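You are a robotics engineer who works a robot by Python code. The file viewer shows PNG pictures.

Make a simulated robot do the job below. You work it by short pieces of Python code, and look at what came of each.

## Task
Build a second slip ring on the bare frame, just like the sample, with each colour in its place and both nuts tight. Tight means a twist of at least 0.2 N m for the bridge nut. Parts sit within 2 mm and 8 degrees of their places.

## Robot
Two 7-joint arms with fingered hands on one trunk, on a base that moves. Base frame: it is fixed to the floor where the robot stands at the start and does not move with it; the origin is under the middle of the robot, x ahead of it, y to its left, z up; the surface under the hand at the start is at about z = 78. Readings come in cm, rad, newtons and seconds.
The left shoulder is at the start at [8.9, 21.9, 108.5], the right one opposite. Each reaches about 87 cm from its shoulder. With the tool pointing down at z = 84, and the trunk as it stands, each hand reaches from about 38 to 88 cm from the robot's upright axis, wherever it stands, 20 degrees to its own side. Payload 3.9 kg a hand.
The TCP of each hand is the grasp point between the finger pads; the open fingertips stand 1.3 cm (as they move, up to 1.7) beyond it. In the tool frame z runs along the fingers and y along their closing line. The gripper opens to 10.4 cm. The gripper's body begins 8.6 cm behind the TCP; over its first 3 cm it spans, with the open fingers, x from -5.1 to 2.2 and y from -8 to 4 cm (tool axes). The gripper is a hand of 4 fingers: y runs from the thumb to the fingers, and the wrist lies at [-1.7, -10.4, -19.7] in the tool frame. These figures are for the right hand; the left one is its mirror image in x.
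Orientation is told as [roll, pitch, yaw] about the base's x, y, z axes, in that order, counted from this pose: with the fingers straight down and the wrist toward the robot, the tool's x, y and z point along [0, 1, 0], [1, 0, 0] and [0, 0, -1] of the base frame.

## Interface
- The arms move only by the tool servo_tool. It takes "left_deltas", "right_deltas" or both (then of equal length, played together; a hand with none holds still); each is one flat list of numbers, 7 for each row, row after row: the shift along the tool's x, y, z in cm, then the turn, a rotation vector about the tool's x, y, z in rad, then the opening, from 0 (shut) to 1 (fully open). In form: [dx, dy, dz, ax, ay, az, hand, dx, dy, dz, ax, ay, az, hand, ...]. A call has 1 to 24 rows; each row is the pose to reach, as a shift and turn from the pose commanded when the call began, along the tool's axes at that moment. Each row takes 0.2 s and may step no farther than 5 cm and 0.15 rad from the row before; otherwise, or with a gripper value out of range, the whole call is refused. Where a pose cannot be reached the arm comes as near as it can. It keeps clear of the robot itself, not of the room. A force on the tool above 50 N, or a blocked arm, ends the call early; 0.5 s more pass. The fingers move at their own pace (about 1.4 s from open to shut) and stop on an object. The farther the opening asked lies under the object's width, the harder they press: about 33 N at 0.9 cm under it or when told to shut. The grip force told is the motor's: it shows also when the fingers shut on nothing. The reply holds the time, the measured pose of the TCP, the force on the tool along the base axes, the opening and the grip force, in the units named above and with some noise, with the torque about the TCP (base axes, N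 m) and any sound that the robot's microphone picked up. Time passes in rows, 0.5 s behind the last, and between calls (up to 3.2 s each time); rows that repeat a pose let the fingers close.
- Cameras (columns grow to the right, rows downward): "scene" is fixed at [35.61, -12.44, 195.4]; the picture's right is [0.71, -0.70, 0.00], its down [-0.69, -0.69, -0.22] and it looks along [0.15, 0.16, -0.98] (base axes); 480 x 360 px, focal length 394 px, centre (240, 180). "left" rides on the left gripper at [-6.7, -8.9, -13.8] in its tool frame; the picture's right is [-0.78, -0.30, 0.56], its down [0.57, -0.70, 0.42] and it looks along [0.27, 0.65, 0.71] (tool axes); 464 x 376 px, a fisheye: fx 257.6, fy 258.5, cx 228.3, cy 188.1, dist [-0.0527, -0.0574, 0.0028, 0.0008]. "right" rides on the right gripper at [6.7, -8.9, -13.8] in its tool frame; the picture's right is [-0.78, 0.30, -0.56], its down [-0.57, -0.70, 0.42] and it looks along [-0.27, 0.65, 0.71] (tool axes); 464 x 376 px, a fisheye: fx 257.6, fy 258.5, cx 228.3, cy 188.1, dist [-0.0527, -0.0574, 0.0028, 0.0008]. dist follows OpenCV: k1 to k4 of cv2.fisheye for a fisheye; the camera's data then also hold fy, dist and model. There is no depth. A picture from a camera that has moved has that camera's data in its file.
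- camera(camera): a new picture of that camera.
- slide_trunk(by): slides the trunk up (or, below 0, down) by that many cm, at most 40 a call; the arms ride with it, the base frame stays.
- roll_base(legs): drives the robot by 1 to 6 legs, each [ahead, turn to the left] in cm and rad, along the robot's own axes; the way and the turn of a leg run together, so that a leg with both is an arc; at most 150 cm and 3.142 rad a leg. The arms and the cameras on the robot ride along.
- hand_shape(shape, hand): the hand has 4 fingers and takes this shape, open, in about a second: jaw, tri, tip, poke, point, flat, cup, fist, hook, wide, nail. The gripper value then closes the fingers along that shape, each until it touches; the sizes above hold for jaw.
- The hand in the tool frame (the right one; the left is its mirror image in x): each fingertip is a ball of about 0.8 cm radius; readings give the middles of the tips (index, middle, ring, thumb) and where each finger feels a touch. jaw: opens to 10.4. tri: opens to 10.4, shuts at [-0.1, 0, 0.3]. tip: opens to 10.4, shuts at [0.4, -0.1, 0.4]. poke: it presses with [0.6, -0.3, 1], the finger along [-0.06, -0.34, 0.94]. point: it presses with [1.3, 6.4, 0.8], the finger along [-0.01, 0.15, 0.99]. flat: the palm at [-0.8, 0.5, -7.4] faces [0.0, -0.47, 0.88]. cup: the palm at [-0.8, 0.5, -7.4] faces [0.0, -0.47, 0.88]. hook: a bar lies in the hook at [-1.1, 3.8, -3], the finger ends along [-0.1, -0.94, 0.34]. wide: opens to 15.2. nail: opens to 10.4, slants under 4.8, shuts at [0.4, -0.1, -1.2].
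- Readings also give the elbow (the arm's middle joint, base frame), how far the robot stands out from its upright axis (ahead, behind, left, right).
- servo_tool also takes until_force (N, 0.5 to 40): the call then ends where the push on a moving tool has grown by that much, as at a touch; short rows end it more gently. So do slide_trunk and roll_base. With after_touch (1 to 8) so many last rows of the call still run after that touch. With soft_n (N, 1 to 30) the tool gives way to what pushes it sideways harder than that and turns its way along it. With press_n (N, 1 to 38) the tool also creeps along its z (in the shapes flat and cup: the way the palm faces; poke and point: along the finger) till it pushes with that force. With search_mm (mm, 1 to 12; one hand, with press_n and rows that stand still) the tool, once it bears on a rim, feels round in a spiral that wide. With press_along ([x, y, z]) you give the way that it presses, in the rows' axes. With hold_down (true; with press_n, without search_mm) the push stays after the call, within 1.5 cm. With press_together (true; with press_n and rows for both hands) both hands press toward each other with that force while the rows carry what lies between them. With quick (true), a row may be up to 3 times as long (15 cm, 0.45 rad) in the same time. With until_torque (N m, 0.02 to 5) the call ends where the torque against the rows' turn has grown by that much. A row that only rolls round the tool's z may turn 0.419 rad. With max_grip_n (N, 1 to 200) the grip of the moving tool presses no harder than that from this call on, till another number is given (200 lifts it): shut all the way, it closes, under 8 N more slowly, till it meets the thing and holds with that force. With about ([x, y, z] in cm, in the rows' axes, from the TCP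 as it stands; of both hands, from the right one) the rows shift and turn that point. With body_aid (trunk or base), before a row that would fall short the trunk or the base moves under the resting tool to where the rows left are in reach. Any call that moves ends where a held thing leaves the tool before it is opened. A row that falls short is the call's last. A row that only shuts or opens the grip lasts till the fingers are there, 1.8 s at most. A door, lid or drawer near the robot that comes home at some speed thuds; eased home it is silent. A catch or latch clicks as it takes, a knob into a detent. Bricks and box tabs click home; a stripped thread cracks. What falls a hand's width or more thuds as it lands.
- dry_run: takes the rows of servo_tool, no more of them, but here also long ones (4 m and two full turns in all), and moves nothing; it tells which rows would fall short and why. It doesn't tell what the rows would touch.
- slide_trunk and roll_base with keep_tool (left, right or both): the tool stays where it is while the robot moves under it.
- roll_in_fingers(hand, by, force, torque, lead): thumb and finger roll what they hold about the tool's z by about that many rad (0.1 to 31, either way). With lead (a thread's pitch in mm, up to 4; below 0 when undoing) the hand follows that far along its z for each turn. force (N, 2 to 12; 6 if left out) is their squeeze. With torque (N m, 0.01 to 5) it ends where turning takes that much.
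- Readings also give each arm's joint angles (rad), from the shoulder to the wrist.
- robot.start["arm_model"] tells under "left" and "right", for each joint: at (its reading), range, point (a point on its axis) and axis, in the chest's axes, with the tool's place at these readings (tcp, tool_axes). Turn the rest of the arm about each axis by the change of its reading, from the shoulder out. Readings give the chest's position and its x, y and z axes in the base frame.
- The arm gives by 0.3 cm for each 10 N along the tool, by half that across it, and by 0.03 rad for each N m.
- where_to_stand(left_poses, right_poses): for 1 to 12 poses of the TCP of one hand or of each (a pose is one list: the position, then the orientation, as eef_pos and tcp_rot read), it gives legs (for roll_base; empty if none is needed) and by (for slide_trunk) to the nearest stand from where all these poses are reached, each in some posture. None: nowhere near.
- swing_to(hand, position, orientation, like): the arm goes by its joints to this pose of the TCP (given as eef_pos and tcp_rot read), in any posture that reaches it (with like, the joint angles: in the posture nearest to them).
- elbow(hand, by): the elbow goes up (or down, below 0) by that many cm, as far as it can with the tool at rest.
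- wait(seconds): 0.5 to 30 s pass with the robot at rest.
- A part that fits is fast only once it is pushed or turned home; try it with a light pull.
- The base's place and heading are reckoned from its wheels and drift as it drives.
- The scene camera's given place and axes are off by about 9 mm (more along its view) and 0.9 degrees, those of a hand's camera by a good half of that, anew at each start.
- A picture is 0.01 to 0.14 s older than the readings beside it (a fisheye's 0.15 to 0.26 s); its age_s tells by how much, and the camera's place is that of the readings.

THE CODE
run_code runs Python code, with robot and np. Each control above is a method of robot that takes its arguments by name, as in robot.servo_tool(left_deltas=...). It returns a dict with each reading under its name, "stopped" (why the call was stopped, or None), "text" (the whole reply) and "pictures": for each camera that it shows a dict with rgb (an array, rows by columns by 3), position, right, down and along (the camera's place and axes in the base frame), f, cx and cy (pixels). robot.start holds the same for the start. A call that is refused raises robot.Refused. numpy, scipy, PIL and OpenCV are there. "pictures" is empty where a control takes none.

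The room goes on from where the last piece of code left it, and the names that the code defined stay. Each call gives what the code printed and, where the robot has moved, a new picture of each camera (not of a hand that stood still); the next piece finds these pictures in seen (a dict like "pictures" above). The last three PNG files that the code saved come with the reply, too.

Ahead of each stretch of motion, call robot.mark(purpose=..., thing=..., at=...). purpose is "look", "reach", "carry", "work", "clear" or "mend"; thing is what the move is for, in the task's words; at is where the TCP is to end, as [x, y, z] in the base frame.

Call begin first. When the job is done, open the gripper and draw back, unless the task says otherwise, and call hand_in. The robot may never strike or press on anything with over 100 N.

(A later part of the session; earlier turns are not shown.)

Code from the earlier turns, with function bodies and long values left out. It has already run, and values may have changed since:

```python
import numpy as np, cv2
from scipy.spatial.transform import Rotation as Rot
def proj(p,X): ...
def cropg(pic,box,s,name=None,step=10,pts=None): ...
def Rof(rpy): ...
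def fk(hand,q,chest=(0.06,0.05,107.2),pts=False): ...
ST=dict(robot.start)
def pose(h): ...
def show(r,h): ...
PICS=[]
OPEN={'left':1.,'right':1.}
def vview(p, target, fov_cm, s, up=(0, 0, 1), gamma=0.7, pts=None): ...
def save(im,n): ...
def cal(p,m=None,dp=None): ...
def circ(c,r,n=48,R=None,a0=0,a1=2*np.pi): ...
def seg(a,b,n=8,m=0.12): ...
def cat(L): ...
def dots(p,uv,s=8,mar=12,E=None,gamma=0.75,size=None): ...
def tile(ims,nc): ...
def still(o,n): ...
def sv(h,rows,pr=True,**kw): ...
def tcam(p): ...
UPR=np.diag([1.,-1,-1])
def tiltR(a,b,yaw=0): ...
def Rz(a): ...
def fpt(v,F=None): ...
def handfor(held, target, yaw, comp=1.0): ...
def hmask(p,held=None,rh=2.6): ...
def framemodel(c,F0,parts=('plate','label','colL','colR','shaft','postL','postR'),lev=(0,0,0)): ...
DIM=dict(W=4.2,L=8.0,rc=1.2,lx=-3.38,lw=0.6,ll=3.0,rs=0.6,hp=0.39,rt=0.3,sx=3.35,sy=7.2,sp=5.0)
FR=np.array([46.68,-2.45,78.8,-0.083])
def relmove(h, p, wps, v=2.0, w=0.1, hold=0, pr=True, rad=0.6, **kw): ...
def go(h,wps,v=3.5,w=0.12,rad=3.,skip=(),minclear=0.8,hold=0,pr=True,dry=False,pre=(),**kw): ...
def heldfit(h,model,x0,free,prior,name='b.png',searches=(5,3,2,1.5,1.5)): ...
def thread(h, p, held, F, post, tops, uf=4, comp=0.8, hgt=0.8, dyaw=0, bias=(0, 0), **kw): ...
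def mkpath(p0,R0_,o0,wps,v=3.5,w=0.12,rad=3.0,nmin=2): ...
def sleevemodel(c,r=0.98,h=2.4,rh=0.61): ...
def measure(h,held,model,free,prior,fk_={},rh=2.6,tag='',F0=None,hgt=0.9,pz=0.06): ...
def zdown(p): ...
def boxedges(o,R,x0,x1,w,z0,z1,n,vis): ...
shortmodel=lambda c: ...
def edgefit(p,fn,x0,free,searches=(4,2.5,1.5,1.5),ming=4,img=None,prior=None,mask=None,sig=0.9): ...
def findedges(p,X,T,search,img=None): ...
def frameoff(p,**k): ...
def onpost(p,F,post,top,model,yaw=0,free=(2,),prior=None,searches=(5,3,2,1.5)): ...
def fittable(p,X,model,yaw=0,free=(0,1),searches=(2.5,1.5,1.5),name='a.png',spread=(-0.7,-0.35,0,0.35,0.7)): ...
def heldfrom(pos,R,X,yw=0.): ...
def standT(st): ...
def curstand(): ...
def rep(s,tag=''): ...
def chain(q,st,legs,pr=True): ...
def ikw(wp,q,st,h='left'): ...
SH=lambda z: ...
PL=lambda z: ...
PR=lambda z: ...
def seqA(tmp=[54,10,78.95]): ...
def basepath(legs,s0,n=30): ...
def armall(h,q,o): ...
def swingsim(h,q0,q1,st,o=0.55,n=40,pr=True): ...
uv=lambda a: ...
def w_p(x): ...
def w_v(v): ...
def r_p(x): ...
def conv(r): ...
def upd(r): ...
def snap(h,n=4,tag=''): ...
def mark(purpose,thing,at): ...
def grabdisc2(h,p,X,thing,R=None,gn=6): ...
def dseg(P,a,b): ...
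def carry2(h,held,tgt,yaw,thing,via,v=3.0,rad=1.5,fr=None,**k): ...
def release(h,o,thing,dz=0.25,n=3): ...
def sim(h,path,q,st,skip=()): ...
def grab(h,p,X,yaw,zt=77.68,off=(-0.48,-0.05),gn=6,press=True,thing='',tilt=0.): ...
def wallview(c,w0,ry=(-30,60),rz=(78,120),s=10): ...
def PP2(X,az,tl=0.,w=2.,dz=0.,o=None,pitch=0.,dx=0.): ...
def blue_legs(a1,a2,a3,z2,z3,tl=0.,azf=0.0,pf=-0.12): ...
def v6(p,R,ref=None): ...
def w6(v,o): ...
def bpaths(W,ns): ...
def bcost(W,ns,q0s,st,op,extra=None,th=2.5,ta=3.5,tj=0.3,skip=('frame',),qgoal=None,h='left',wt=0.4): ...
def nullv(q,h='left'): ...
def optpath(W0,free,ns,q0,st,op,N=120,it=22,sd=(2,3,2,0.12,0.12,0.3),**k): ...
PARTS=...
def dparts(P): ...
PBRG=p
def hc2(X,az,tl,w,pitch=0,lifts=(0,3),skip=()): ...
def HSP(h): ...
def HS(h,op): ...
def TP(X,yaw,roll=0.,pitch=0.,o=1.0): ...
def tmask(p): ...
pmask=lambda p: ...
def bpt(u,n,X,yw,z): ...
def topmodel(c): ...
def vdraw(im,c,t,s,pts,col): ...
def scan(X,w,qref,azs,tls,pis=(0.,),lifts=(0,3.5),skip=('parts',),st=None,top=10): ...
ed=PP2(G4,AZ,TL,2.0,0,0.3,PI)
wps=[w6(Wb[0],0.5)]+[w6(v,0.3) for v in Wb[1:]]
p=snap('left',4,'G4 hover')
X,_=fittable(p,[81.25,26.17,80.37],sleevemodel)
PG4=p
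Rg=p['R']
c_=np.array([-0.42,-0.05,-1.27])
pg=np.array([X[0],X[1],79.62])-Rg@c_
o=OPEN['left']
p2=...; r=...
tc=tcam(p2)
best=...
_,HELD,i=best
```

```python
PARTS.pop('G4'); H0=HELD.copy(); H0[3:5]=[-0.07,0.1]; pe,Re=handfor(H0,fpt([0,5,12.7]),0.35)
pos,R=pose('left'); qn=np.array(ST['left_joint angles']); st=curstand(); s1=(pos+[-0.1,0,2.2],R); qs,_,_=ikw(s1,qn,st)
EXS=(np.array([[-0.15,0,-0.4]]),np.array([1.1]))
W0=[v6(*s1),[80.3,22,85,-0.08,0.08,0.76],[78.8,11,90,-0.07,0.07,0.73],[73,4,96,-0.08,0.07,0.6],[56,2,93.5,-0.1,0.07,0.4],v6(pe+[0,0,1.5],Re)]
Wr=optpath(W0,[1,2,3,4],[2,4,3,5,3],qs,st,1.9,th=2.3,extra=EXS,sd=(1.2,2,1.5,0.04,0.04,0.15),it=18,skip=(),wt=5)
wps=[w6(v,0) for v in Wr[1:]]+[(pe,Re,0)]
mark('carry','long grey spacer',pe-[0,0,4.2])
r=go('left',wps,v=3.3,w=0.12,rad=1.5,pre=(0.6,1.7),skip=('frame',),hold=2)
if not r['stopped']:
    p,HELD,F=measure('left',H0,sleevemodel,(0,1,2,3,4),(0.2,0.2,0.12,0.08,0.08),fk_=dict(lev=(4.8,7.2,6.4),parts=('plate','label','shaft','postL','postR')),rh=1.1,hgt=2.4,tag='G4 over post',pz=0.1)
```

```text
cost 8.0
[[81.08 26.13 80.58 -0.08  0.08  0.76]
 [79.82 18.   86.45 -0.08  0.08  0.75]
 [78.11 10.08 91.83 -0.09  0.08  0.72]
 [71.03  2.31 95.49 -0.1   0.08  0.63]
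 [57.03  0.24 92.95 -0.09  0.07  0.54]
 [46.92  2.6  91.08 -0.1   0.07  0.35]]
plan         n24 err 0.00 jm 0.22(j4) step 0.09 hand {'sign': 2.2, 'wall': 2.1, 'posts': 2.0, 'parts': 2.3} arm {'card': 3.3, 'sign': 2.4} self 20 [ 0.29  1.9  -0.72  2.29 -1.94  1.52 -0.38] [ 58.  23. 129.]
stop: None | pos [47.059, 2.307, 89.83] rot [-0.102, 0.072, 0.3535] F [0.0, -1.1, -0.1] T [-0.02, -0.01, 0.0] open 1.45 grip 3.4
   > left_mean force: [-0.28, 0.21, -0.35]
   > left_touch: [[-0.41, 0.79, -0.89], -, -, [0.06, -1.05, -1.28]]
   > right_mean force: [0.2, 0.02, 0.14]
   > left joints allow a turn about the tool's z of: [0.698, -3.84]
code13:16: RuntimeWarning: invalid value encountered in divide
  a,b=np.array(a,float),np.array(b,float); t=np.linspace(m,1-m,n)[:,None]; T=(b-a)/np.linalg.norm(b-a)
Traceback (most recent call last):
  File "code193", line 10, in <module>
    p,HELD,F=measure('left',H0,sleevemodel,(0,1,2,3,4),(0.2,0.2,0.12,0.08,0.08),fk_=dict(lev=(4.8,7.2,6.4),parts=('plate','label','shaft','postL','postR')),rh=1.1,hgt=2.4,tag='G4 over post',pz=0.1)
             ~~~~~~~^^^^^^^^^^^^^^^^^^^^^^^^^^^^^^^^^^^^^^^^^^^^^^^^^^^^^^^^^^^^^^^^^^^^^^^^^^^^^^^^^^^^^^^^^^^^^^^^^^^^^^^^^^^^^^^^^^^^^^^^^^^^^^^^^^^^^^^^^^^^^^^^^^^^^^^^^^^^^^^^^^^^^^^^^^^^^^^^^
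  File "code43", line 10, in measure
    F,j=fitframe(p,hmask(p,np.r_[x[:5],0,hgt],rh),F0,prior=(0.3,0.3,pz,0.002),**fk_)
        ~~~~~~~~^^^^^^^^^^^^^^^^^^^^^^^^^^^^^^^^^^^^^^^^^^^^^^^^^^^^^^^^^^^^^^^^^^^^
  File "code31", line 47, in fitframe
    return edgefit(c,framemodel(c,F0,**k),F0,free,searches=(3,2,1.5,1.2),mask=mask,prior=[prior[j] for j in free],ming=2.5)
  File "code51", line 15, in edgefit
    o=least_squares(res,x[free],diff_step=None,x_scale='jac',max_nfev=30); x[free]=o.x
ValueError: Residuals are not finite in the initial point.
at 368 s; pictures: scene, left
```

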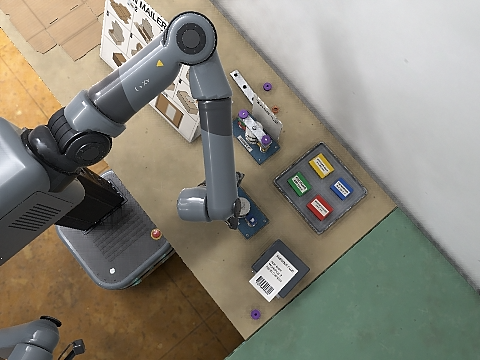

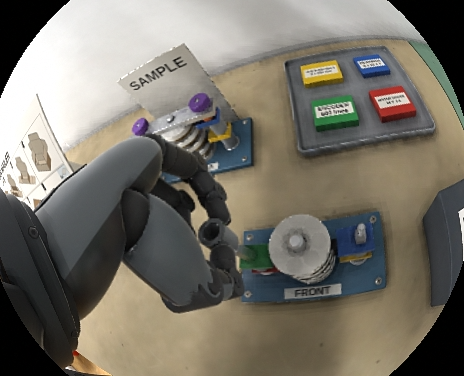

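```python
p,HELD,F=measure('left',H0,sleevemodel,(0,1,2,3,4),(0.2,0.2,0.12,0.08,0.08),fk_=dict(lev=(4.8,6.0,6.4),parts=('plate','label','postL','postR')),rh=1.1,hgt=2.4,tag='G4 over post',pz=0.1)
c=cal(p); im=vview(c,fpt([0,3,8.5],F),(9,9),80,gamma=0.7); t=fpt([0,3,8.5],F)
vdraw(im,c,t,80,circ(fpt([0,0,8.5],F),0.36,30)[0],(255,0,0)); vdraw(im,c,t,80,circ(fpt([0,0,7.2],F),2.48,80)[0],(0,255,0)); vdraw(im,c,t,80,circ(fpt([0,5,9.5],F),0.3,20)[0],(255,0,0))
save(im,'b.png')
```

```text
held [-0.213  0.014 -1.979 -0.035  0.176  0.   ] rms 0.32 inl 0.98 | frame [46.811 -2.119 78.798 -0.081] prior [46.68 -2.25 78.78 -0.08] rms 0.38 inl 0.95
   part top in frame [-0.01  4.58 12.83] bottom [-0.16  4.71 10.44] axis [ 0.064 -0.054  0.997] yaw rel 2.005
at 368 s; pictures: a.png, b.png
```

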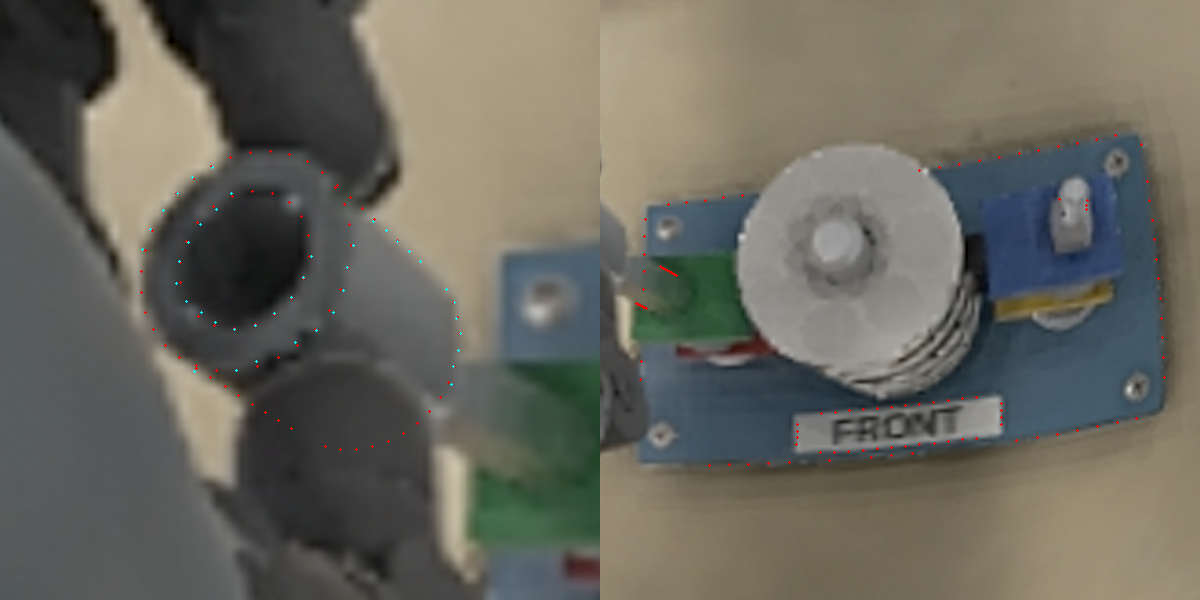

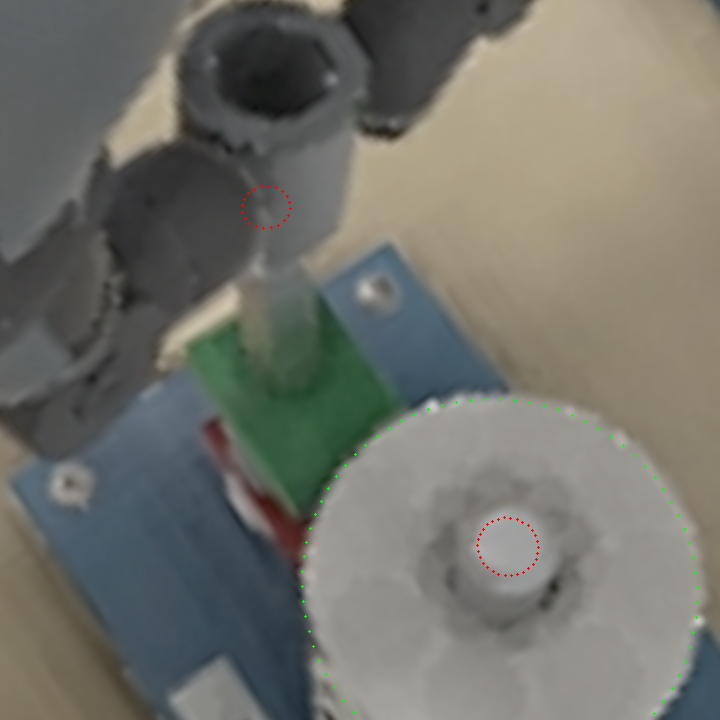

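```python
r=thread('left',p,HELD,F,5,[12.5,12.15,11.7,11.1,10.5,10.1,9.7,9.2,8.6,8.3],hgt=2.4)
if not r['stopped']:
    r=release('left',0.29,'long grey spacer',n=4); show(r,'left')
    p2=snap('left',2,'G4 released'); F2=frameoff(p2,lev=(7.2,6.0,6.4),parts=('plate','label','postR')); print(F2.round(2))
    save(onpost(p2,F2,5,7.25,sleevemodel),'a.png')
```

```text
stop: None | pos [47.275, 2.551, 84.97] rot [-0.162, 0.045, 0.3515] F [0.9, -0.1, 0.2] T [0.02, -0.04, 0.0] open 1.44 grip 3.8
   > left_touch: [[-0.39, 0.75, -0.77], -, -, [0.09, -1.06, -1.35]]
   > left joints allow a turn about the tool's z of: [1.047, -3.665]
   tips [[-0.79, 1.27, -1.18], [1.03, -0.23, -5.26], [3.03, -0.55, -6.13], [0.04, -1.87, -1.4]]
stop: None | pos [47.192, 2.709, 85.38] rot [-0.162, 0.045, 0.3515] F [-0.6, -0.6, -0.4] T [0.02, 0.04, 0.01] open 2.95 grip 0.0
   > left_mean force: [0.21, -0.12, 0.28]
   > right_mean force: [-0.03, 0.16, -0.04]
   > left joints allow a turn about the tool's z of: [0.873, -3.665]
[46.77 -2.2  78.82 -0.08]
top in frame [0.   5.   7.25] tilt [0. 0.] yaw 0.081 rms 0.45 inl 0.80
at 372 s; pictures: scene, left, a.png
```

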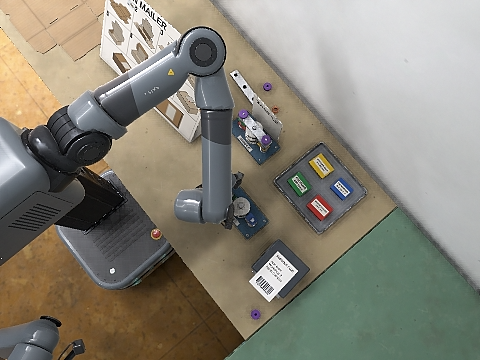

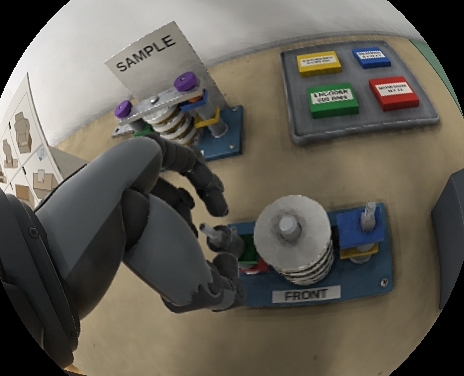

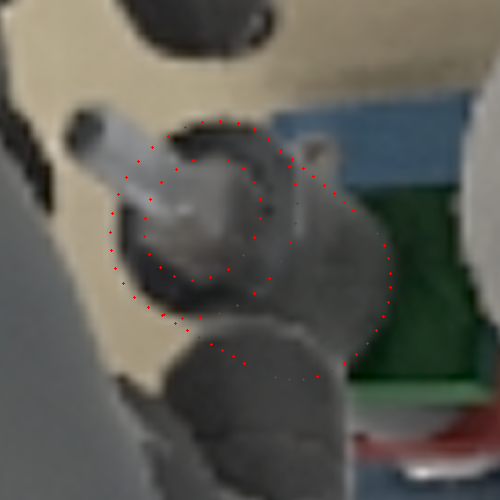

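```python
c=cal(PG4); XO,_=fittable(PG4,[76.9,13.0,78.77],shortmodel,name='a.png')
O1=[76.95,13.0,78.95]; qh=np.array([0.3,1.9,-1.2,1.3,-1.4,1.2,-0.8])
S=scan(O1,3.1,qh,np.arange(0.9,1.75,0.15),(-0.1,0,0.1,0.2,0.3),(0.,),top=10,lifts=(0,3.5,8))
```

```text
part [76.93 12.96 78.77] yaw 0.000 rms 0.36 inl 0.84 tool [ -6.85 -11.91   4.99]
2.0 az 0.90 tl 0.30 pi 0.00 hand sign 2.0 arm sign 2.0 jm 0.54 [ 0.29  1.6  -1.25  0.93 -1.42  1.41 -1.12]
1.9 az 1.05 tl 0.20 pi 0.00 hand sign 1.9 arm sign 1.9 jm 0.57 [ 0.27  1.62 -1.26  0.96 -1.35  1.37 -0.97]
1.7 az 1.20 tl 0.10 pi 0.00 hand wall 1.5 arm sign 1.7 jm 0.60 [ 0.26  1.64 -1.27  0.99 -1.29  1.34 -0.8 ]
1.5 az 1.35 tl 0.00 pi 0.00 hand sign 1.0 arm sign 1.5 jm 0.63 [ 0.25  1.65 -1.27  1.01 -1.26  1.32 -0.62]
1.3 az 1.05 tl 0.30 pi 0.00 hand wall 1.1 arm wall 1.3 jm 0.47 [ 0.3   1.55 -1.26  0.83 -1.34  1.47 -1.09]
0.8 az 1.20 tl 0.20 pi 0.00 hand wall 0.3 arm wall 1.3 jm 0.51 [ 0.28  1.58 -1.26  0.86 -1.27  1.44 -0.92]
0.6 az 1.50 tl -0.10 pi 0.00 hand sign 0.1 arm sign 1.4 jm 0.63 [ 0.25  1.65 -1.27  1.01 -1.25  1.31 -0.43]
0.5 az 1.35 tl 0.10 pi 0.00 hand wall 0.0 arm wall 1.5 jm 0.54 [ 0.26  1.6  -1.27  0.89 -1.22  1.4  -0.75]
0.5 az 1.50 tl 0.00 pi 0.00 hand wall -0.0 arm wall 1.8 jm 0.56 [ 0.26  1.61 -1.27  0.92 -1.18  1.38 -0.56]
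0.5 az 1.65 tl -0.10 pi 0.00 hand sign -0.0 arm wall 2.0 jm 0.57 [ 0.26  1.61 -1.27  0.92 -1.17  1.37 -0.38]
at 372 s; pictures: a.png
```

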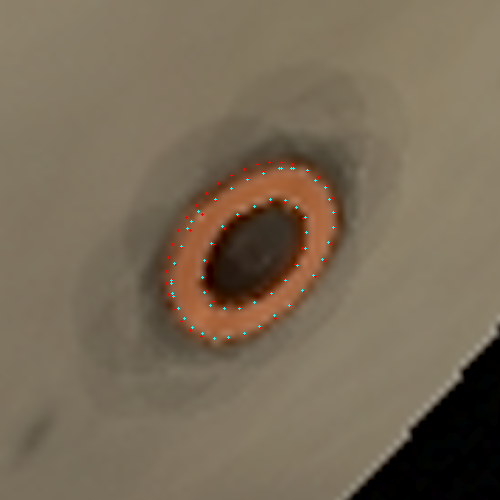

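```python
AZ,TL=1.1,0.16; O1=[76.93,12.96,78.95]
pos,R=pose('left'); qn=np.array(ST['left_joint angles']); st=curstand(); s1=(np.r_[pos[:2],91.],R); qs,_,_=ikw(s1,qn,st)
ed=PP2(O1,AZ,TL,2.0,0,0.3); eh=PP2(O1,AZ,TL,2.0,2.8,0.3)
W0=[v6(*s1),[60,-1,93,0,0,0.6],[74,2,93,0.1,0,1.1],[76.8,10,85,0.16,0,1.27],v6(eh[0],eh[1])]
Wb=optpath(W0,[1,2,3],[4,5,4,2],qs,st,3.1,th=2.0,ta=2.5,sd=(1.2,2,1.5,0.06,0.06,0.15),it=20,skip=(),wt=2.0)
wps=[w6(Wb[0],0.3)]+[w6(v,0.3) for v in Wb[1:]]
o=chain(qn,st,[('go',wps,('frame',)),('down',[ed],('parts',))])
if min(o[0]['hand'].values())>1.0 and min(o[1]['arm'].values())>1.4 and min(o[0]['arm'].values())>1.4:
    mark('reach','short orange spacer',ed[0])
    r=go('left',wps,v=3.5,w=0.125,rad=1.8,skip=('frame',),hold=2)
    p=snap('left',4,'O1 hover')
    X,_=fittable(p,[76.93,12.96,78.77],shortmodel)
    print(p['tips'],p['pos'].round(2),p['read'])
```

```text
cost 6.3
[[47.19  2.71 91.   -0.16  0.04  0.35]
 [64.79 -0.14 93.6  -0.06  0.    0.74]
 [73.33  3.19 92.75  0.02  0.    0.92]
 [76.29  8.04 87.71  0.1  -0.01  1.12]
 [76.38 13.33 80.57  0.16 -0.04  1.32]]
go           n17 err 0.00 jm 0.19(j4) step 0.13 hand {'sign': 1.9, 'wall': 1.5, 'posts': 1.8, 'parts': 2.5} arm {'sign': 3.6, 'wall': 2.5} self 19 [ 0.1   1.68 -1.02  1.02 -1.37  1.44 -0.87] [ 59.  23. 122.]
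down         n 2 err 0.00 jm 0.58(j6) step 0.05 hand {'sign': 1.9, 'wall': 1.5} arm {'sign': 2.1, 'wall': 2.5} self 25 [ 0.12  1.59 -1.03  0.94 -1.41  1.42 -0.88] [ 59.  23. 119.]
plan         n19 err 0.00 jm 0.19(j4) step 0.13 hand {'sign': 1.9, 'wall': 1.5, 'posts': 1.1, 'parts': 2.5} arm {'sign': 3.6, 'wall': 2.5} self 19 [ 0.1   1.68 -1.02  1.02 -1.37  1.44 -0.87] [ 59.  23. 122.]
stop: None | pos [76.542, 13.295, 80.74] rot [0.158, -0.034, 1.3145] F [-0.2, 1.1, -0.4] T [-0.02, 0.03, -0.02] open 2.99 grip 0.1
   > left_mean force: [-0.11, 0.18, -0.19]
   > right_mean force: [0.07, -0.18, -0.23]
   > left joints allow a turn about the tool's z of: [1.571, -0.873]
part [76.74 13.06 78.77] yaw 0.000 rms 0.36 inl 0.93 tool [-0.77 -0.28  1.75]
[[-0.95  2.26 -1.18]
 [ 1.14 -0.28 -4.6 ]
 [ 3.03 -0.64 -5.38]
 [-0.09 -2.41 -1.31]] [76.33 13.4  80.63] [76.542 13.295 80.74 ]
at 376 s; pictures: scene, left, a.png
```

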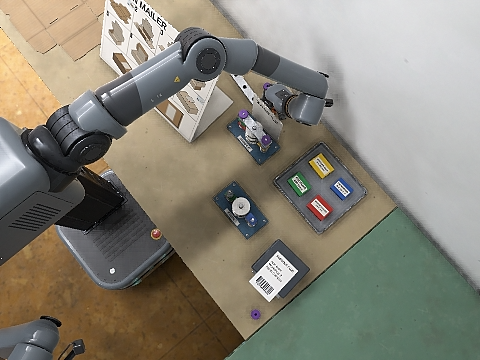

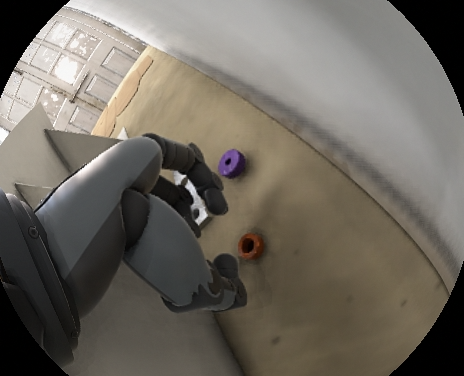

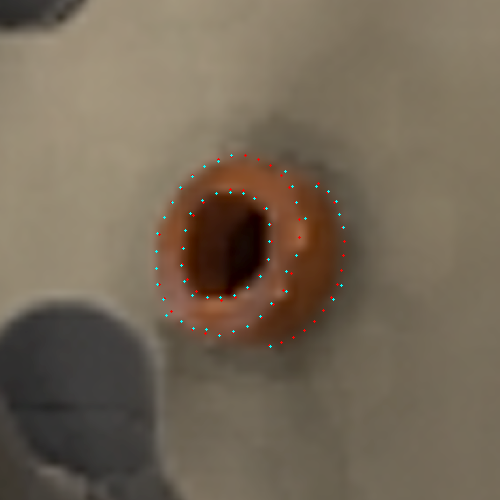

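```python
def grab3(p,X,Rg,loc,thing,gn=6,h='left',zlow=78.15):
    t=p['tips'][[0,3]]; o=OPEN[h]; pg=np.zeros(3); pg[2]=zlow+0.8-(t@Rg.T)[:,2].min(); pg[:2]=(np.array(X)-Rg@loc)[:2]
    mark('reach',thing,pg-[0,0,0.2]); mid=pg.copy(); mid[2]=max(pg[2]+0.5*(p['pos'][2]-pg[2]),min(p['pos'][2],pg[2]+1.4))
    r=relmove(h,p,[(mid,Rg,o),(pg,Rg,o)],v=1.0,pr=False,rad=0.3); print('down',r[h+'_eef_pos'],r[h+'_contact_force'],r.get(h+'_touch'))
    if r.get(h+'_touch') and abs(r[h+'_contact_force'][2])>5: return r,pg
    r=sv(h,still(o,3)+still(0,6),press_n=3,max_grip_n=gn,press_along=[float(a) for a in Rg.T@[0,0,-1.]])
    if r[h+'_gripper_force']<gn*0.6: r=sv(h,still(0,3),max_grip_n=gn)
    return r,pg
PO1=p
r,pg=grab3(p,X,p['R'],np.array([-0.43,-0.1,-1.2]),'short orange spacer')
if r['left_gripper_force']>3:
    x0=heldfrom(pg-[0,0,0.3],p['R'],X); print(x0.round(2))
    p2,HELD=heldfit('left',shortmodel,x0,(0,1,2,3,4),(0.3,0.3,0.1,0.05,0.05,1),searches=(4,3,2,1.5))
```

```text
down [76.192, 13.298, 77.74] [-0.1, 0.6, -1.0] None
stop: None | pos [76.305, 13.13, 77.63] rot [0.156, -0.034, 1.3145] F [0.1, 0.7, 3.3] T [-0.03, -0.02, 0.01] open 1.46 grip 5.8
   > left_mean force: [0.04, -0.11, 2.29]
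   > left_touch: [[-0.72, 0.82, -0.83], -, -, [-0.31, -1.27, -1.15]]
   > right_mean force: [-0.08, -0.1, 0.03]
   > left joints allow a turn about the tool's z of: [1.571, -0.698]
   tips [[-0.79, 1.32, -1.17], [1.06, -0.31, -5.13], [3.03, -0.73, -5.91], [0.0, -1.6, -1.42]]
[-0.41 -0.1  -1.3   0.04 -0.16 -2.89]
held [-0.374  0.06  -1.315  0.034 -0.164 -2.889] rms 0.42 inl 0.68
at 379 s; pictures: scene, left, b.png
```

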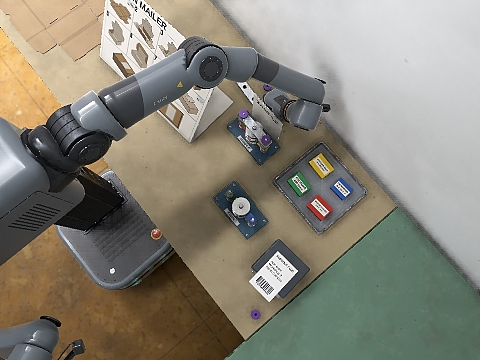

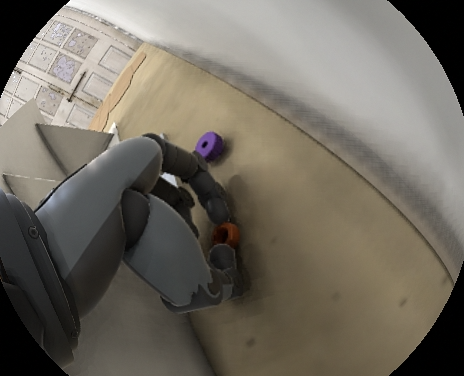

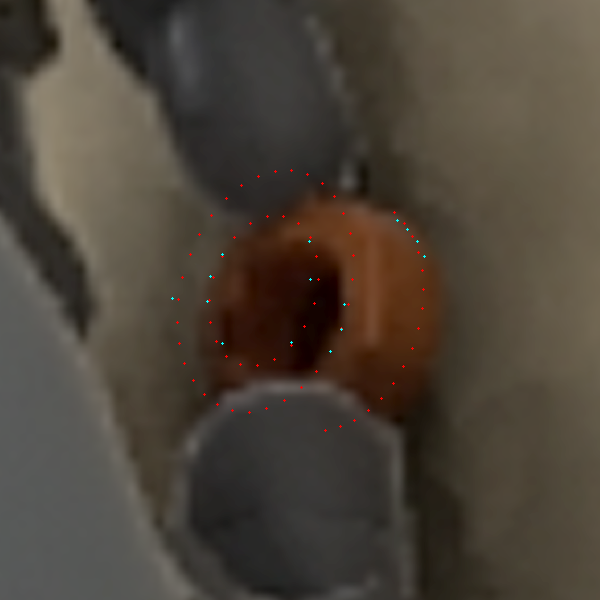

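```python
def multifit(p2,model,x0,free,prior,ds=(-0.15,0,0.15),name='b.png',ming=2.5):
    tc=tcam(p2); best=None
    for dx in ds:
        for dy in ds:
            x1=np.array(x0,float); x1[:2]+=[dx,dy]
            x,i=edgefit(tc,model(tc),x1,free,mask=tmask(p2),prior=prior,searches=(2.5,2,1.5,1.5),ming=ming)
            Xs,Ts=model(tc)(x); E,n,st_=findedges(tc,Xs,Ts,1.0); s=(np.sqrt(st_)*i['ok']).sum() if len(st_)==len(i['ok']) else i['ok'].sum()
            if best is None or s>best[0]: best=(s,x,i)
    _,x,i=best; print('held',x.round(3),'rms %.2f inl %.2f'%(i['rms'],i['inl'])); save(dots(tc,i['uv'],size=500,mar=20,E=i['E'],gamma=0.6),name); return x
HELD=multifit(p2,shortmodel,[-0.5,-0.1,-1.25,0.03,-0.16,0],(0,1,2,3,4),(0.3,0.3,0.1,0.05,0.05))
PARTS.pop('O1'); H0=HELD.copy(); H0[2]=-1.12; H0[3]=-0.02; pe,Re=handfor(H0,fpt([0,-5,11.15]),0.2)
pos,R=pose('left'); qn=np.array(ST['left_joint angles']); st=curstand(); s1=(pos+[0,0,1.7],R); qs,_,_=ikw(s1,qn,st)
EXO=(np.array([[-0.5,-0.1,-0.8]]),np.array([1.05]))
W0=[v6(*s1),[76.3,8,84,0.16,-0.03,1.25],[73,-1,89,0.16,-0.02,1.05],[56,-6,91.5,0.16,0,0.5],v6(pe+[0,0,1.5],Re)]
Wr=optpath(W0,[1,2,3],[3,4,5,3],qs,st,1.9,th=2.0,ta=2.5,extra=EXO,sd=(1.2,2,1.5,0.03,0.03,0.15),it=18,skip=(),wt=5)
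wps=[w6(v,0) for v in Wr[1:]]+[(pe,Re,0)]
mark('carry','short orange spacer',pe-[0,0,3.7])
r=go('left',wps,v=3.3,w=0.12,rad=1.5,pre=(0.6,1.7),skip=('frame',),hold=2)
if not r['stopped']:
    p,HELD,F=measure('left',H0,shortmodel,(0,1,2,3,4),(0.2,0.2,0.12,0.08,0.08),fk_=dict(lev=(7.2,6.0,6.4),parts=('plate','label','postL','postR')),rh=1.1,hgt=0.8,tag='O1 over post',pz=0.1)
```

```text
held [-0.461 -0.205 -1.232  0.031 -0.133  0.   ] rms 0.39 inl 0.82
cost 7.8
[[76.31 13.13 79.33  0.16 -0.03  1.31]
 [75.95  4.95 81.69  0.18 -0.02  1.19]
 [72.16 -1.9  82.76  0.15 -0.04  0.94]
 [62.8  -6.91 86.54  0.13  0.03  0.52]
 [46.36 -6.65 90.47  0.13  0.02  0.2 ]]
plan         n21 err 0.00 jm 0.21(j6) step 0.14 hand {'sign': 1.8, 'wall': 1.6, 'posts': 1.6, 'parts': 2.3} arm {'sign': 2.3, 'wall': 2.6} self 24 [ 0.73  1.53 -1.01  1.87 -1.98  1.79 -0.81] [ 57.  15. 122.]
stop: None | pos [46.265, -6.578, 88.86] rot [0.132, 0.021, 0.2005] F [0.3, -0.3, 0.2] T [0.02, -0.03, 0.01] open 1.44 grip 5.6
   > left_mean force: [-0.06, -0.2, 0.56]
   > left_touch: [[-0.58, 0.7, -0.86], -, -, [-0.34, -1.14, -1.08]]
   > right_mean force: [0.35, 0.13, -0.22]
   > left joints allow a turn about the tool's z of: [1.571, -6.283]
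held [-0.457 -0.177 -1.118 -0.005 -0.147  0.   ] rms 0.38 inl 0.83 | frame [46.826 -2.049 78.732 -0.08 ] prior [46.72 -2.23 78.76 -0.08] rms 0.38 inl 0.94
   part top in frame [-0.15 -5.05 10.96] bottom [-0.16 -5.06 10.16] axis [0.009 0.016 1.   ] yaw rel 1.851
at 384 s; pictures: scene, left, b.png, a.png
```

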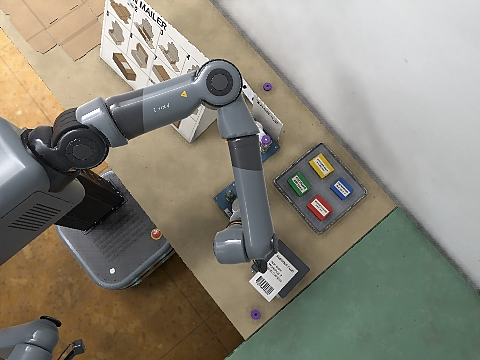

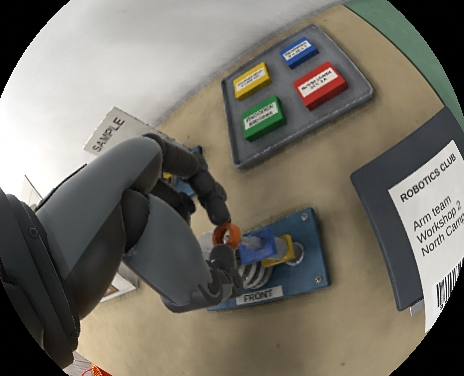

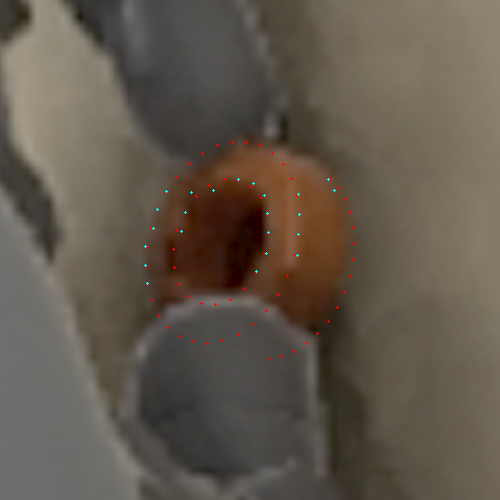

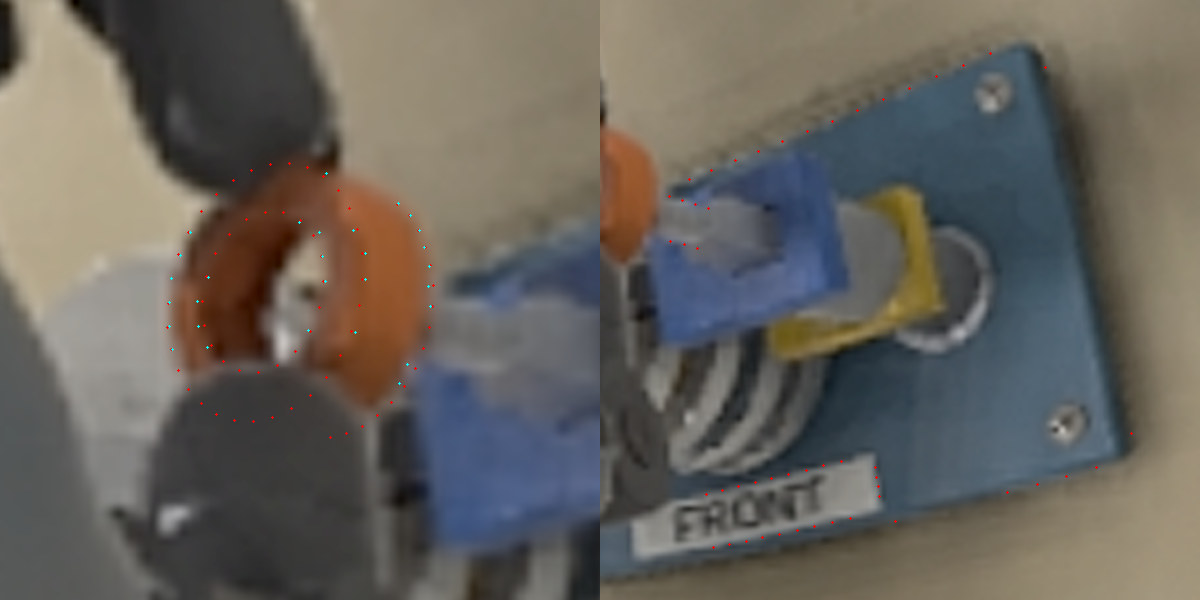

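```python
c=cal(p); kw=dict(lev=(7.2,6.0,6.4),parts=('plate','label','postR'))
def show_frame(F_):
    im=cropg(p,(205,195,340,315),6,step=0); im=(255*(im/255.)**0.7).astype(np.uint8)
    X_,_=framemodel(c,F_,**kw)(F_); X_=np.r_[X_,circ(fpt([0,-5,9.5],F_),0.3,12)[0],[fpt([sx*3.3,-7.0,0],F_) for sx in(-1,1)],seg(fpt([-4,-8,0],F_),fpt([4,-8,0],F_),14)[0]]
    for u in proj(c,X_): cv2.circle(im,(int((u[0]-205)*6),int((u[1]-195)*6)),1,(255,0,0),-1)
    return im
m=hmask(p,np.r_[HELD[:5],0,0.8],1.1); out=[]
for dy in (-0.25,0,0.25):
    F0=FR+[0.05,dy,-0.1,0]; Fx,j=edgefit(c,framemodel(c,F0,**kw),F0,(0,1,2,3),searches=(2.5,2,1.5,1.2),mask=m,prior=(0.3,0.3,0.1,0.002),ming=2.5); print(Fx.round(3),round(j['rms'],2),j['ok'].sum()); out.append(Fx)
print(DIM)
save(tile([show_frame(F),show_frame(out[0])],2),'a.png')
```

```text
[46.764 -2.522 78.751 -0.081] 0.35 58
[46.824 -2.055 78.739 -0.08 ] 0.39 49
[46.826 -2.05  78.735 -0.08 ] 0.38 47
{'W': 4.2, 'L': 8.0, 'rc': 1.2, 'lx': -3.38, 'lw': 0.6, 'll': 3.0, 'rs': 0.6, 'hp': 0.39, 'rt': 0.3, 'sx': 3.35, 'sy': 7.2, 'sp': 5.0}
at 384 s; pictures: a.png
```

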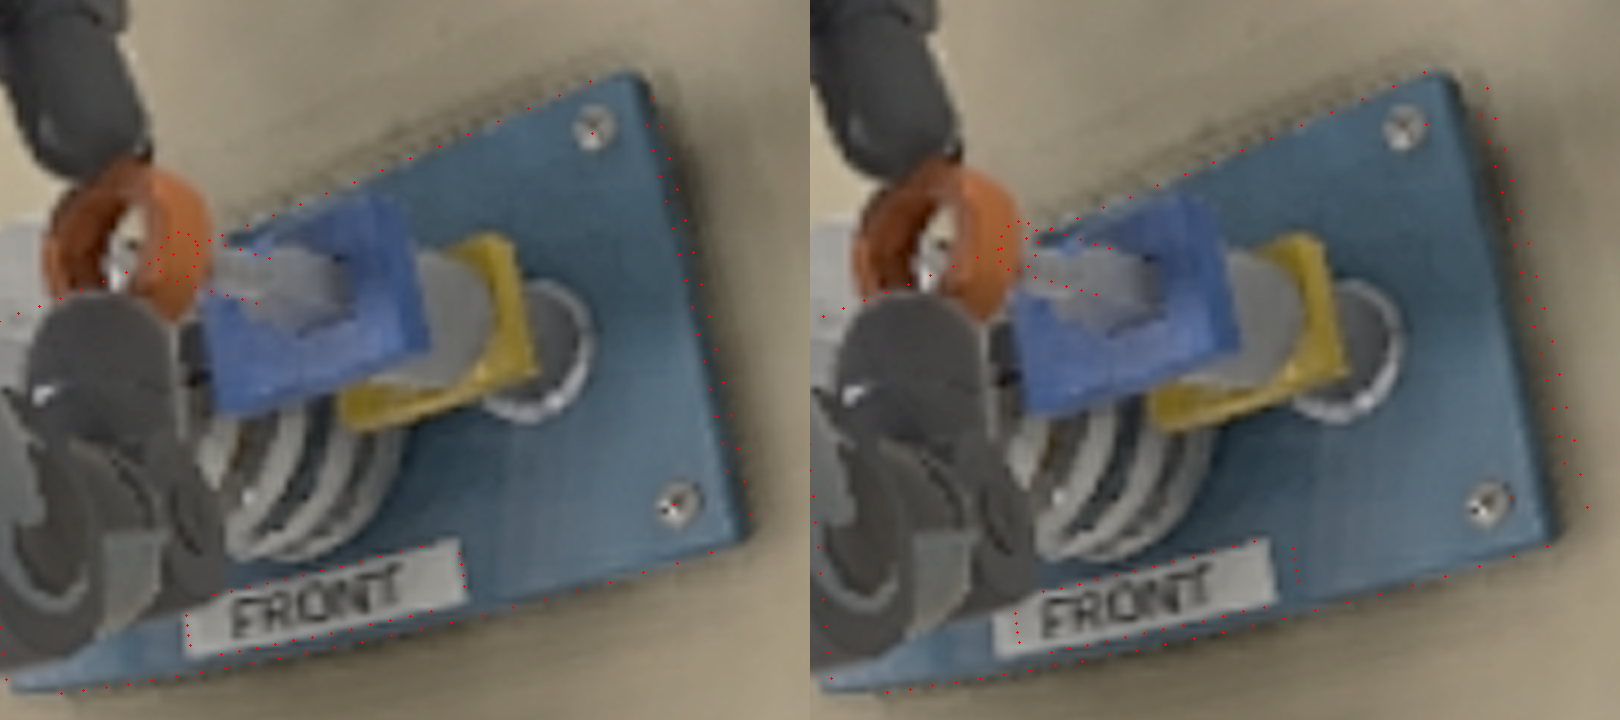

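```python
r=thread('left',p,HELD,F,-5,[10.7,10.4,10.0,9.4,8.9,8.5,8.1,7.7,7.45],bias=(0,0.08))
if not r['stopped']:
    r=release('left',0.29,'short orange spacer',n=4); show(r,'left')
    p2=snap('left',2,'O1 released'); F2=frameoff(p2,lev=(7.2,6.0,7.2),parts=('plate','label','postR')); print(F2.round(2))
    save(onpost(p2,F2,-5,7.25,shortmodel),'a.png')
```

```text
stop: None | pos [46.486, -6.624, 85.23] rot [0.141, 0.007, 0.2015] F [0.5, -0.3, 0.0] T [0.03, -0.02, -0.01] open 1.43 grip 5.8
   > left_touch: [[-0.6, 0.66, -0.91], -, -, [-0.15, -1.08, -1.15]]
   > left joints allow a turn about the tool's z of: [1.571, -3.84]
   tips [[-0.82, 1.16, -1.25], [1.14, -0.26, -5.69], [2.98, -0.45, -6.4], [-0.07, -1.62, -1.31]]
stop: None | pos [46.475, -6.605, 85.44] rot [0.141, 0.007, 0.2015] F [0.5, -0.2, 0.4] T [-0.01, -0.01, -0.01] open 2.97 grip 0.0
   > left_mean force: [-0.2, 0.06, -0.02]
   > right_mean force: [-0.41, 0.08, 0.14]
   > left joints allow a turn about the tool's z of: [1.571, -6.109]
[46.69 -2.25 78.82 -0.08]
top in frame [ 0.   -5.    7.36] tilt [0. 0.] yaw 0.080 rms 0.47 inl 0.78
at 387 s; pictures: scene, left, a.png
```

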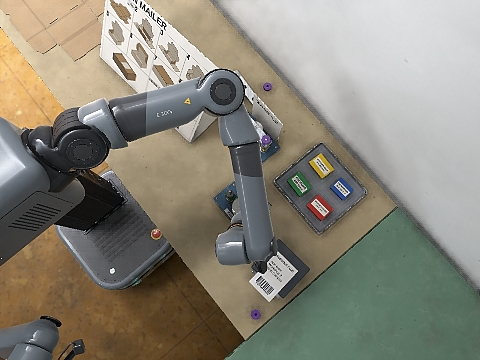

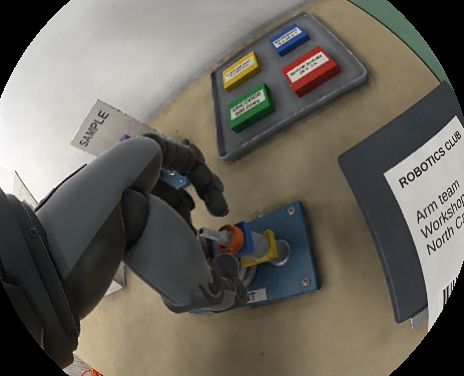

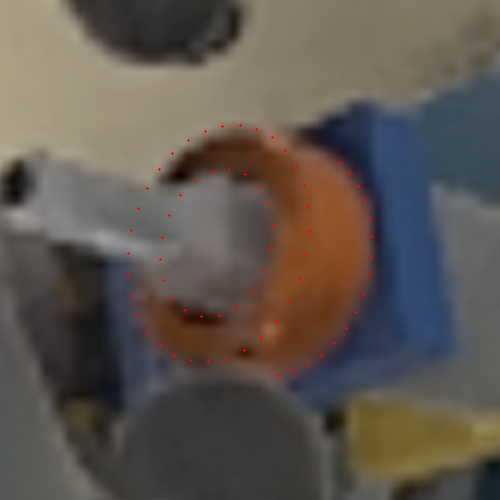

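```python
BRD=dict(l=6.5,w=1.3,rm=0.66,re=0.6,s=5.0)
def bridgemodel(c,D=None):
    st_={}
    def fn(x):
        d=dict(D or BRD)
        if len(x)>6: d=dict(zip(BRD,x[6:]))
        R=tiltR(x[3],x[4],x[5]); o=np.array(x[:3]); v=st_.setdefault('v',R.T@(c['position']-o))
        L=boxedges(o,R,-d['l'],d['l'],d['w'],-0.8,0,(28,6,6),(v[1]<-3.5,v[1]>3.5,v[0]>9,v[0]<-9))
        L+=[circ(o,d['rm'],14,R),circ(o+R[:,0]*d['s'],d['re'],14,R),circ(o-R[:,0]*d['s'],d['re'],14,R)]
        return cat(L)
    return fn
def vmask(p):
    yy,xx=np.mgrid[:376,:464]; return tmask(p)|(np.hypot(xx-228,yy-188)>228)
ims=[]
Pd=[pp for pp in PICS if pp.get('tag')=='blue dropped'][0]
for pp in (PBRG,Pd,PG4):
    q=zdown(pp); x0=np.r_[UPR@[75.3,25.3,78.77],0,0,1.414,list(BRD.values())]
    x,i=edgefit(q,bridgemodel(q),x0[:6],(0,1,5),searches=(5,3,2,1.5),mask=vmask(pp))
    x,i=edgefit(q,bridgemodel(q),np.r_[x,x0[6:]],(0,1,5,6,7,8,9,10),searches=(2,1.5,1.5),mask=vmask(pp),prior=[1,1,1,0.3,0.2,0.2,0.2,0.2])
    print((UPR@x[:3]).round(2),x[5:].round(3),round(i['rms'],2),round(i['inl'],2)); ims.append(dots(q,i['uv'],size=500,mar=8,E=i['E']))
save(tile(ims,3),'a.png')
```

```text
[75.19 25.22 78.77] [1.394 6.404 1.283 0.673 0.633 5.028] 0.11 0.97
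[75.26 25.38 78.77] [1.397 6.371 1.24  0.686 0.621 4.991] 0.3 0.85
[75.33 25.17 78.77] [1.397 6.399 1.269 0.687 0.626 5.001] 0.14 0.99
at 387 s; pictures: a.png
```

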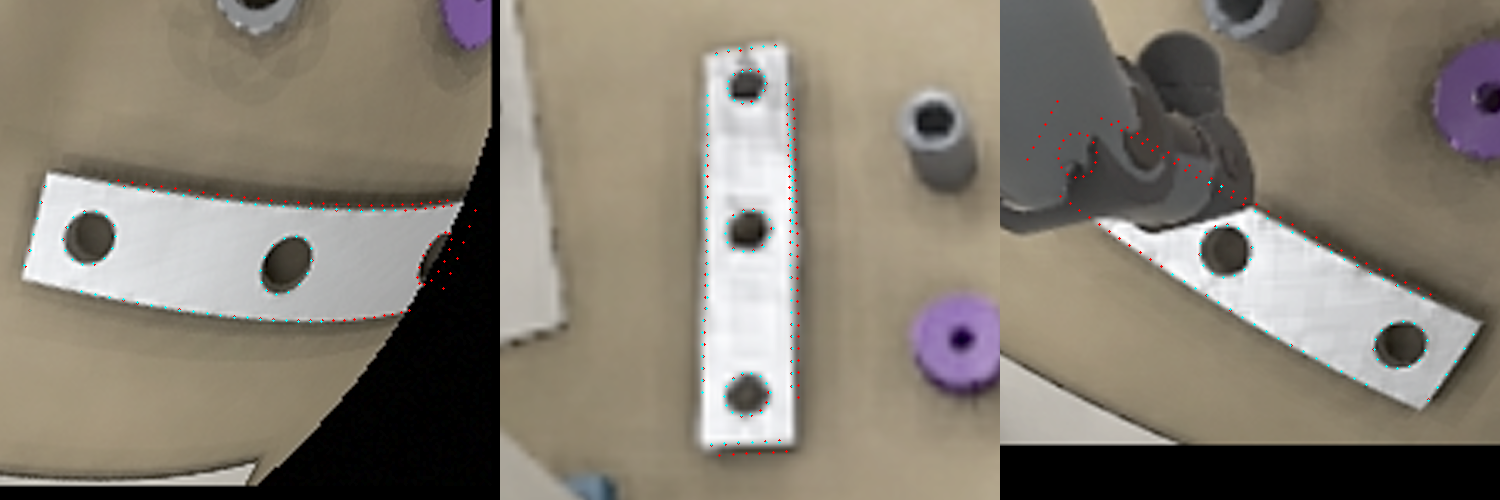

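```python
BRD=dict(l=6.4,w=1.28,rm=0.68,re=0.625,s=5.0); XBR=np.array([75.26,25.22,78.77]); AZB=1.396
TI=np.array([-0.92,2.42,-1.21]); TT=np.array([0.02,-2.5,-1.35])
def twotip(Xm,az,tilt,pitch=0.,ti=TI,tt=TT):
    u=ti-tt; R0=Rof([0,0,0]); d=R0@u; a=np.arctan2(d[1],d[0]); el=np.arctan2(d[2],np.hypot(d[0],d[1]))
    R=Rz(az)@Rot.from_rotvec([tilt,0,0]).as_matrix()@Rot.from_rotvec([0,el+pitch,0]).as_matrix()@Rz(-a)@R0
    return np.array(Xm)-R@(ti+tt)/2,R,0.325
ub=np.array([np.cos(AZB),np.sin(AZB),0]); Xm=XBR+2.5*ub+[0,0,0.48]
st=curstand(); qh=np.array([0.15,1.9,-1.5,1.35,-1.1,1.0,-0.8])
def at_pose(wp,qref,st=None,lifts=(3,0),skip=('parts',)):
    st=st or curstand(); Rb,tb=standT(st); p0_,R0=fk('left',qref,(0,0,0)); path=mkpath(Rb@p0_+tb,Rb@R0,wp[2],[(wp[0]+[0,0,lifts[0]],wp[1],wp[2])],3,0.12,1.)
    return sim('left',[(wp[0]+[0,0,z],wp[1],wp[2]) for z in lifts],sim('left',path,qref,st)['q'],st,skip)
for tl in (0.0,0.1,0.2,0.3,0.4):
    for pi_ in (0.,0.06): rep(at_pose(twotip(Xm,AZB,tl,pi_),qh),'%.1f %.2f'%(tl,pi_))
print()
for X_ in ([81.5,37,0],[81.8,40,0]):
  for tl in (-0.3,-0.2,-0.1): rep(at_pose(twotip(np.array(X_)+2.5*ub+[0,0,79.25],AZB,tl),qh),'%s %.1f'%(X_[:2],tl))
```

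```text
0.0 0.00     n 2 err 0.00 jm 0.59(j2) step 0.09 hand {'sign': 0.2} arm {'sign': -0.8} self 24 [ 0.11  1.88 -1.55  1.33 -1.03  0.98 -0.66] [ 58.  25. 127.]
0.0 0.06     n 2 err 0.00 jm 0.57(j2) step 0.09 hand {'sign': 0.9} arm {'sign': -0.2} self 24 [ 0.09  1.91 -1.57  1.35 -0.95  0.9  -0.72] [ 58.  25. 128.]
0.1 0.00     n 2 err 0.00 jm 0.63(j2) step 0.09 hand {'sign': 1.3, 'wall': 2.0} arm {'sign': 0.6, 'wall': 3.9} self 25 [ 0.1   1.84 -1.55  1.25 -0.95  1.06 -0.8 ] [ 59.  25. 126.]
0.1 0.06     n 2 err 0.00 jm 0.61(j2) step 0.09 hand {'sign': 1.8, 'wall': 1.9} arm {'sign': 1.1, 'wall': 4.0} self 24 [ 0.09  1.87 -1.57  1.27 -0.87  1.   -0.86] [ 58.  25. 127.]
0.2 0.00     n 2 err 0.00 jm 0.67(j2) step 0.09 hand {'sign': 2.5, 'wall': 0.9} arm {'sign': 2.2, 'wall': 2.4} self 25 [ 0.1   1.8  -1.55  1.15 -0.89  1.16 -0.92] [ 59.  25. 125.]
0.2 0.06     n 2 err 0.00 jm 0.65(j2) step 0.09 hand {'wall': 0.7} arm {'sign': 2.7, 'wall': 2.5} self 25 [ 0.08  1.82 -1.57  1.18 -0.81  1.1  -0.98] [ 59.  25. 125.]
0.3 0.00     n 2 err 0.00 jm 0.73(j2) step 0.09 hand {'wall': -0.2} arm {'sign': 3.8, 'wall': 0.9} self 25 [ 0.1   1.75 -1.56  1.05 -0.85  1.26 -1.04] [ 59.  25. 123.]
0.3 0.06     n 2 err 0.00 jm 0.71(j2) step 0.09 hand {'wall': -0.4} arm {'sign': 4.3, 'wall': 1.0} self 25 [ 0.08  1.77 -1.57  1.07 -0.76  1.22 -1.09] [ 59.  25. 124.]
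0.4 0.00     n 2 err 0.00 jm 0.62(j6) step 0.10 hand {'wall': -1.1} arm {'wall': -0.5} self 25 [ 0.1   1.68 -1.56  0.92 -0.82  1.38 -1.15] [ 59.  25. 121.]
0.4 0.06     n 2 err 0.00 jm 0.65(j6) step 0.10 hand {'wall': -1.4} arm {'wall': -0.5} self 25 [ 0.08  1.7  -1.57  0.94 -0.73  1.34 -1.19] [ 59.  25. 122.]

[81.5, 37] -0.3 n 2 err 0.00 jm 0.60(j2) step 0.09 hand {'wall': 2.1} arm {} self 24 [-0.06  1.87 -1.73  1.32 -0.99  0.51 -0.56] [ 59.  26. 127.]
[81.5, 37] -0.2 n 2 err 0.00 jm 0.62(j2) step 0.09 hand {'wall': 0.7} arm {'wall': 4.7} self 24 [-0.06  1.86 -1.74  1.27 -0.82  0.58 -0.78] [ 59.  27. 126.]
[81.5, 37] -0.1 n 2 err 0.00 jm 0.64(j2) step 0.09 hand {'wall': -0.7} arm {'wall': 3.5} self 25 [-0.07  1.83 -1.75  1.2  -0.71  0.68 -0.95] [ 59.  27. 126.]
[81.8, 40] -0.3 n 2 err 0.00 jm 0.62(j2) step 0.09 hand {'wall': 2.0} arm {} self 24 [-0.1   1.85 -1.79  1.31 -0.86  0.43 -0.67] [ 59.  27. 126.]
[81.8, 40] -0.2 n 2 err 0.00 jm 0.64(j2) step 0.09 hand {'wall': 0.6} arm {} self 25 [-0.11  1.84 -1.8   1.26 -0.7   0.51 -0.89] [ 59.  27. 126.]
[81.8, 40] -0.1 n 2 err 0.00 jm 0.66(j2) step 0.09 hand {'wall': -0.8} arm {'wall': 4.0} self 25 [-0.12  1.81 -1.8   1.2  -0.59  0.62 -1.06] [ 59.  27. 125.]
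at 387 s; pictures: none, as the robot has not moved
```

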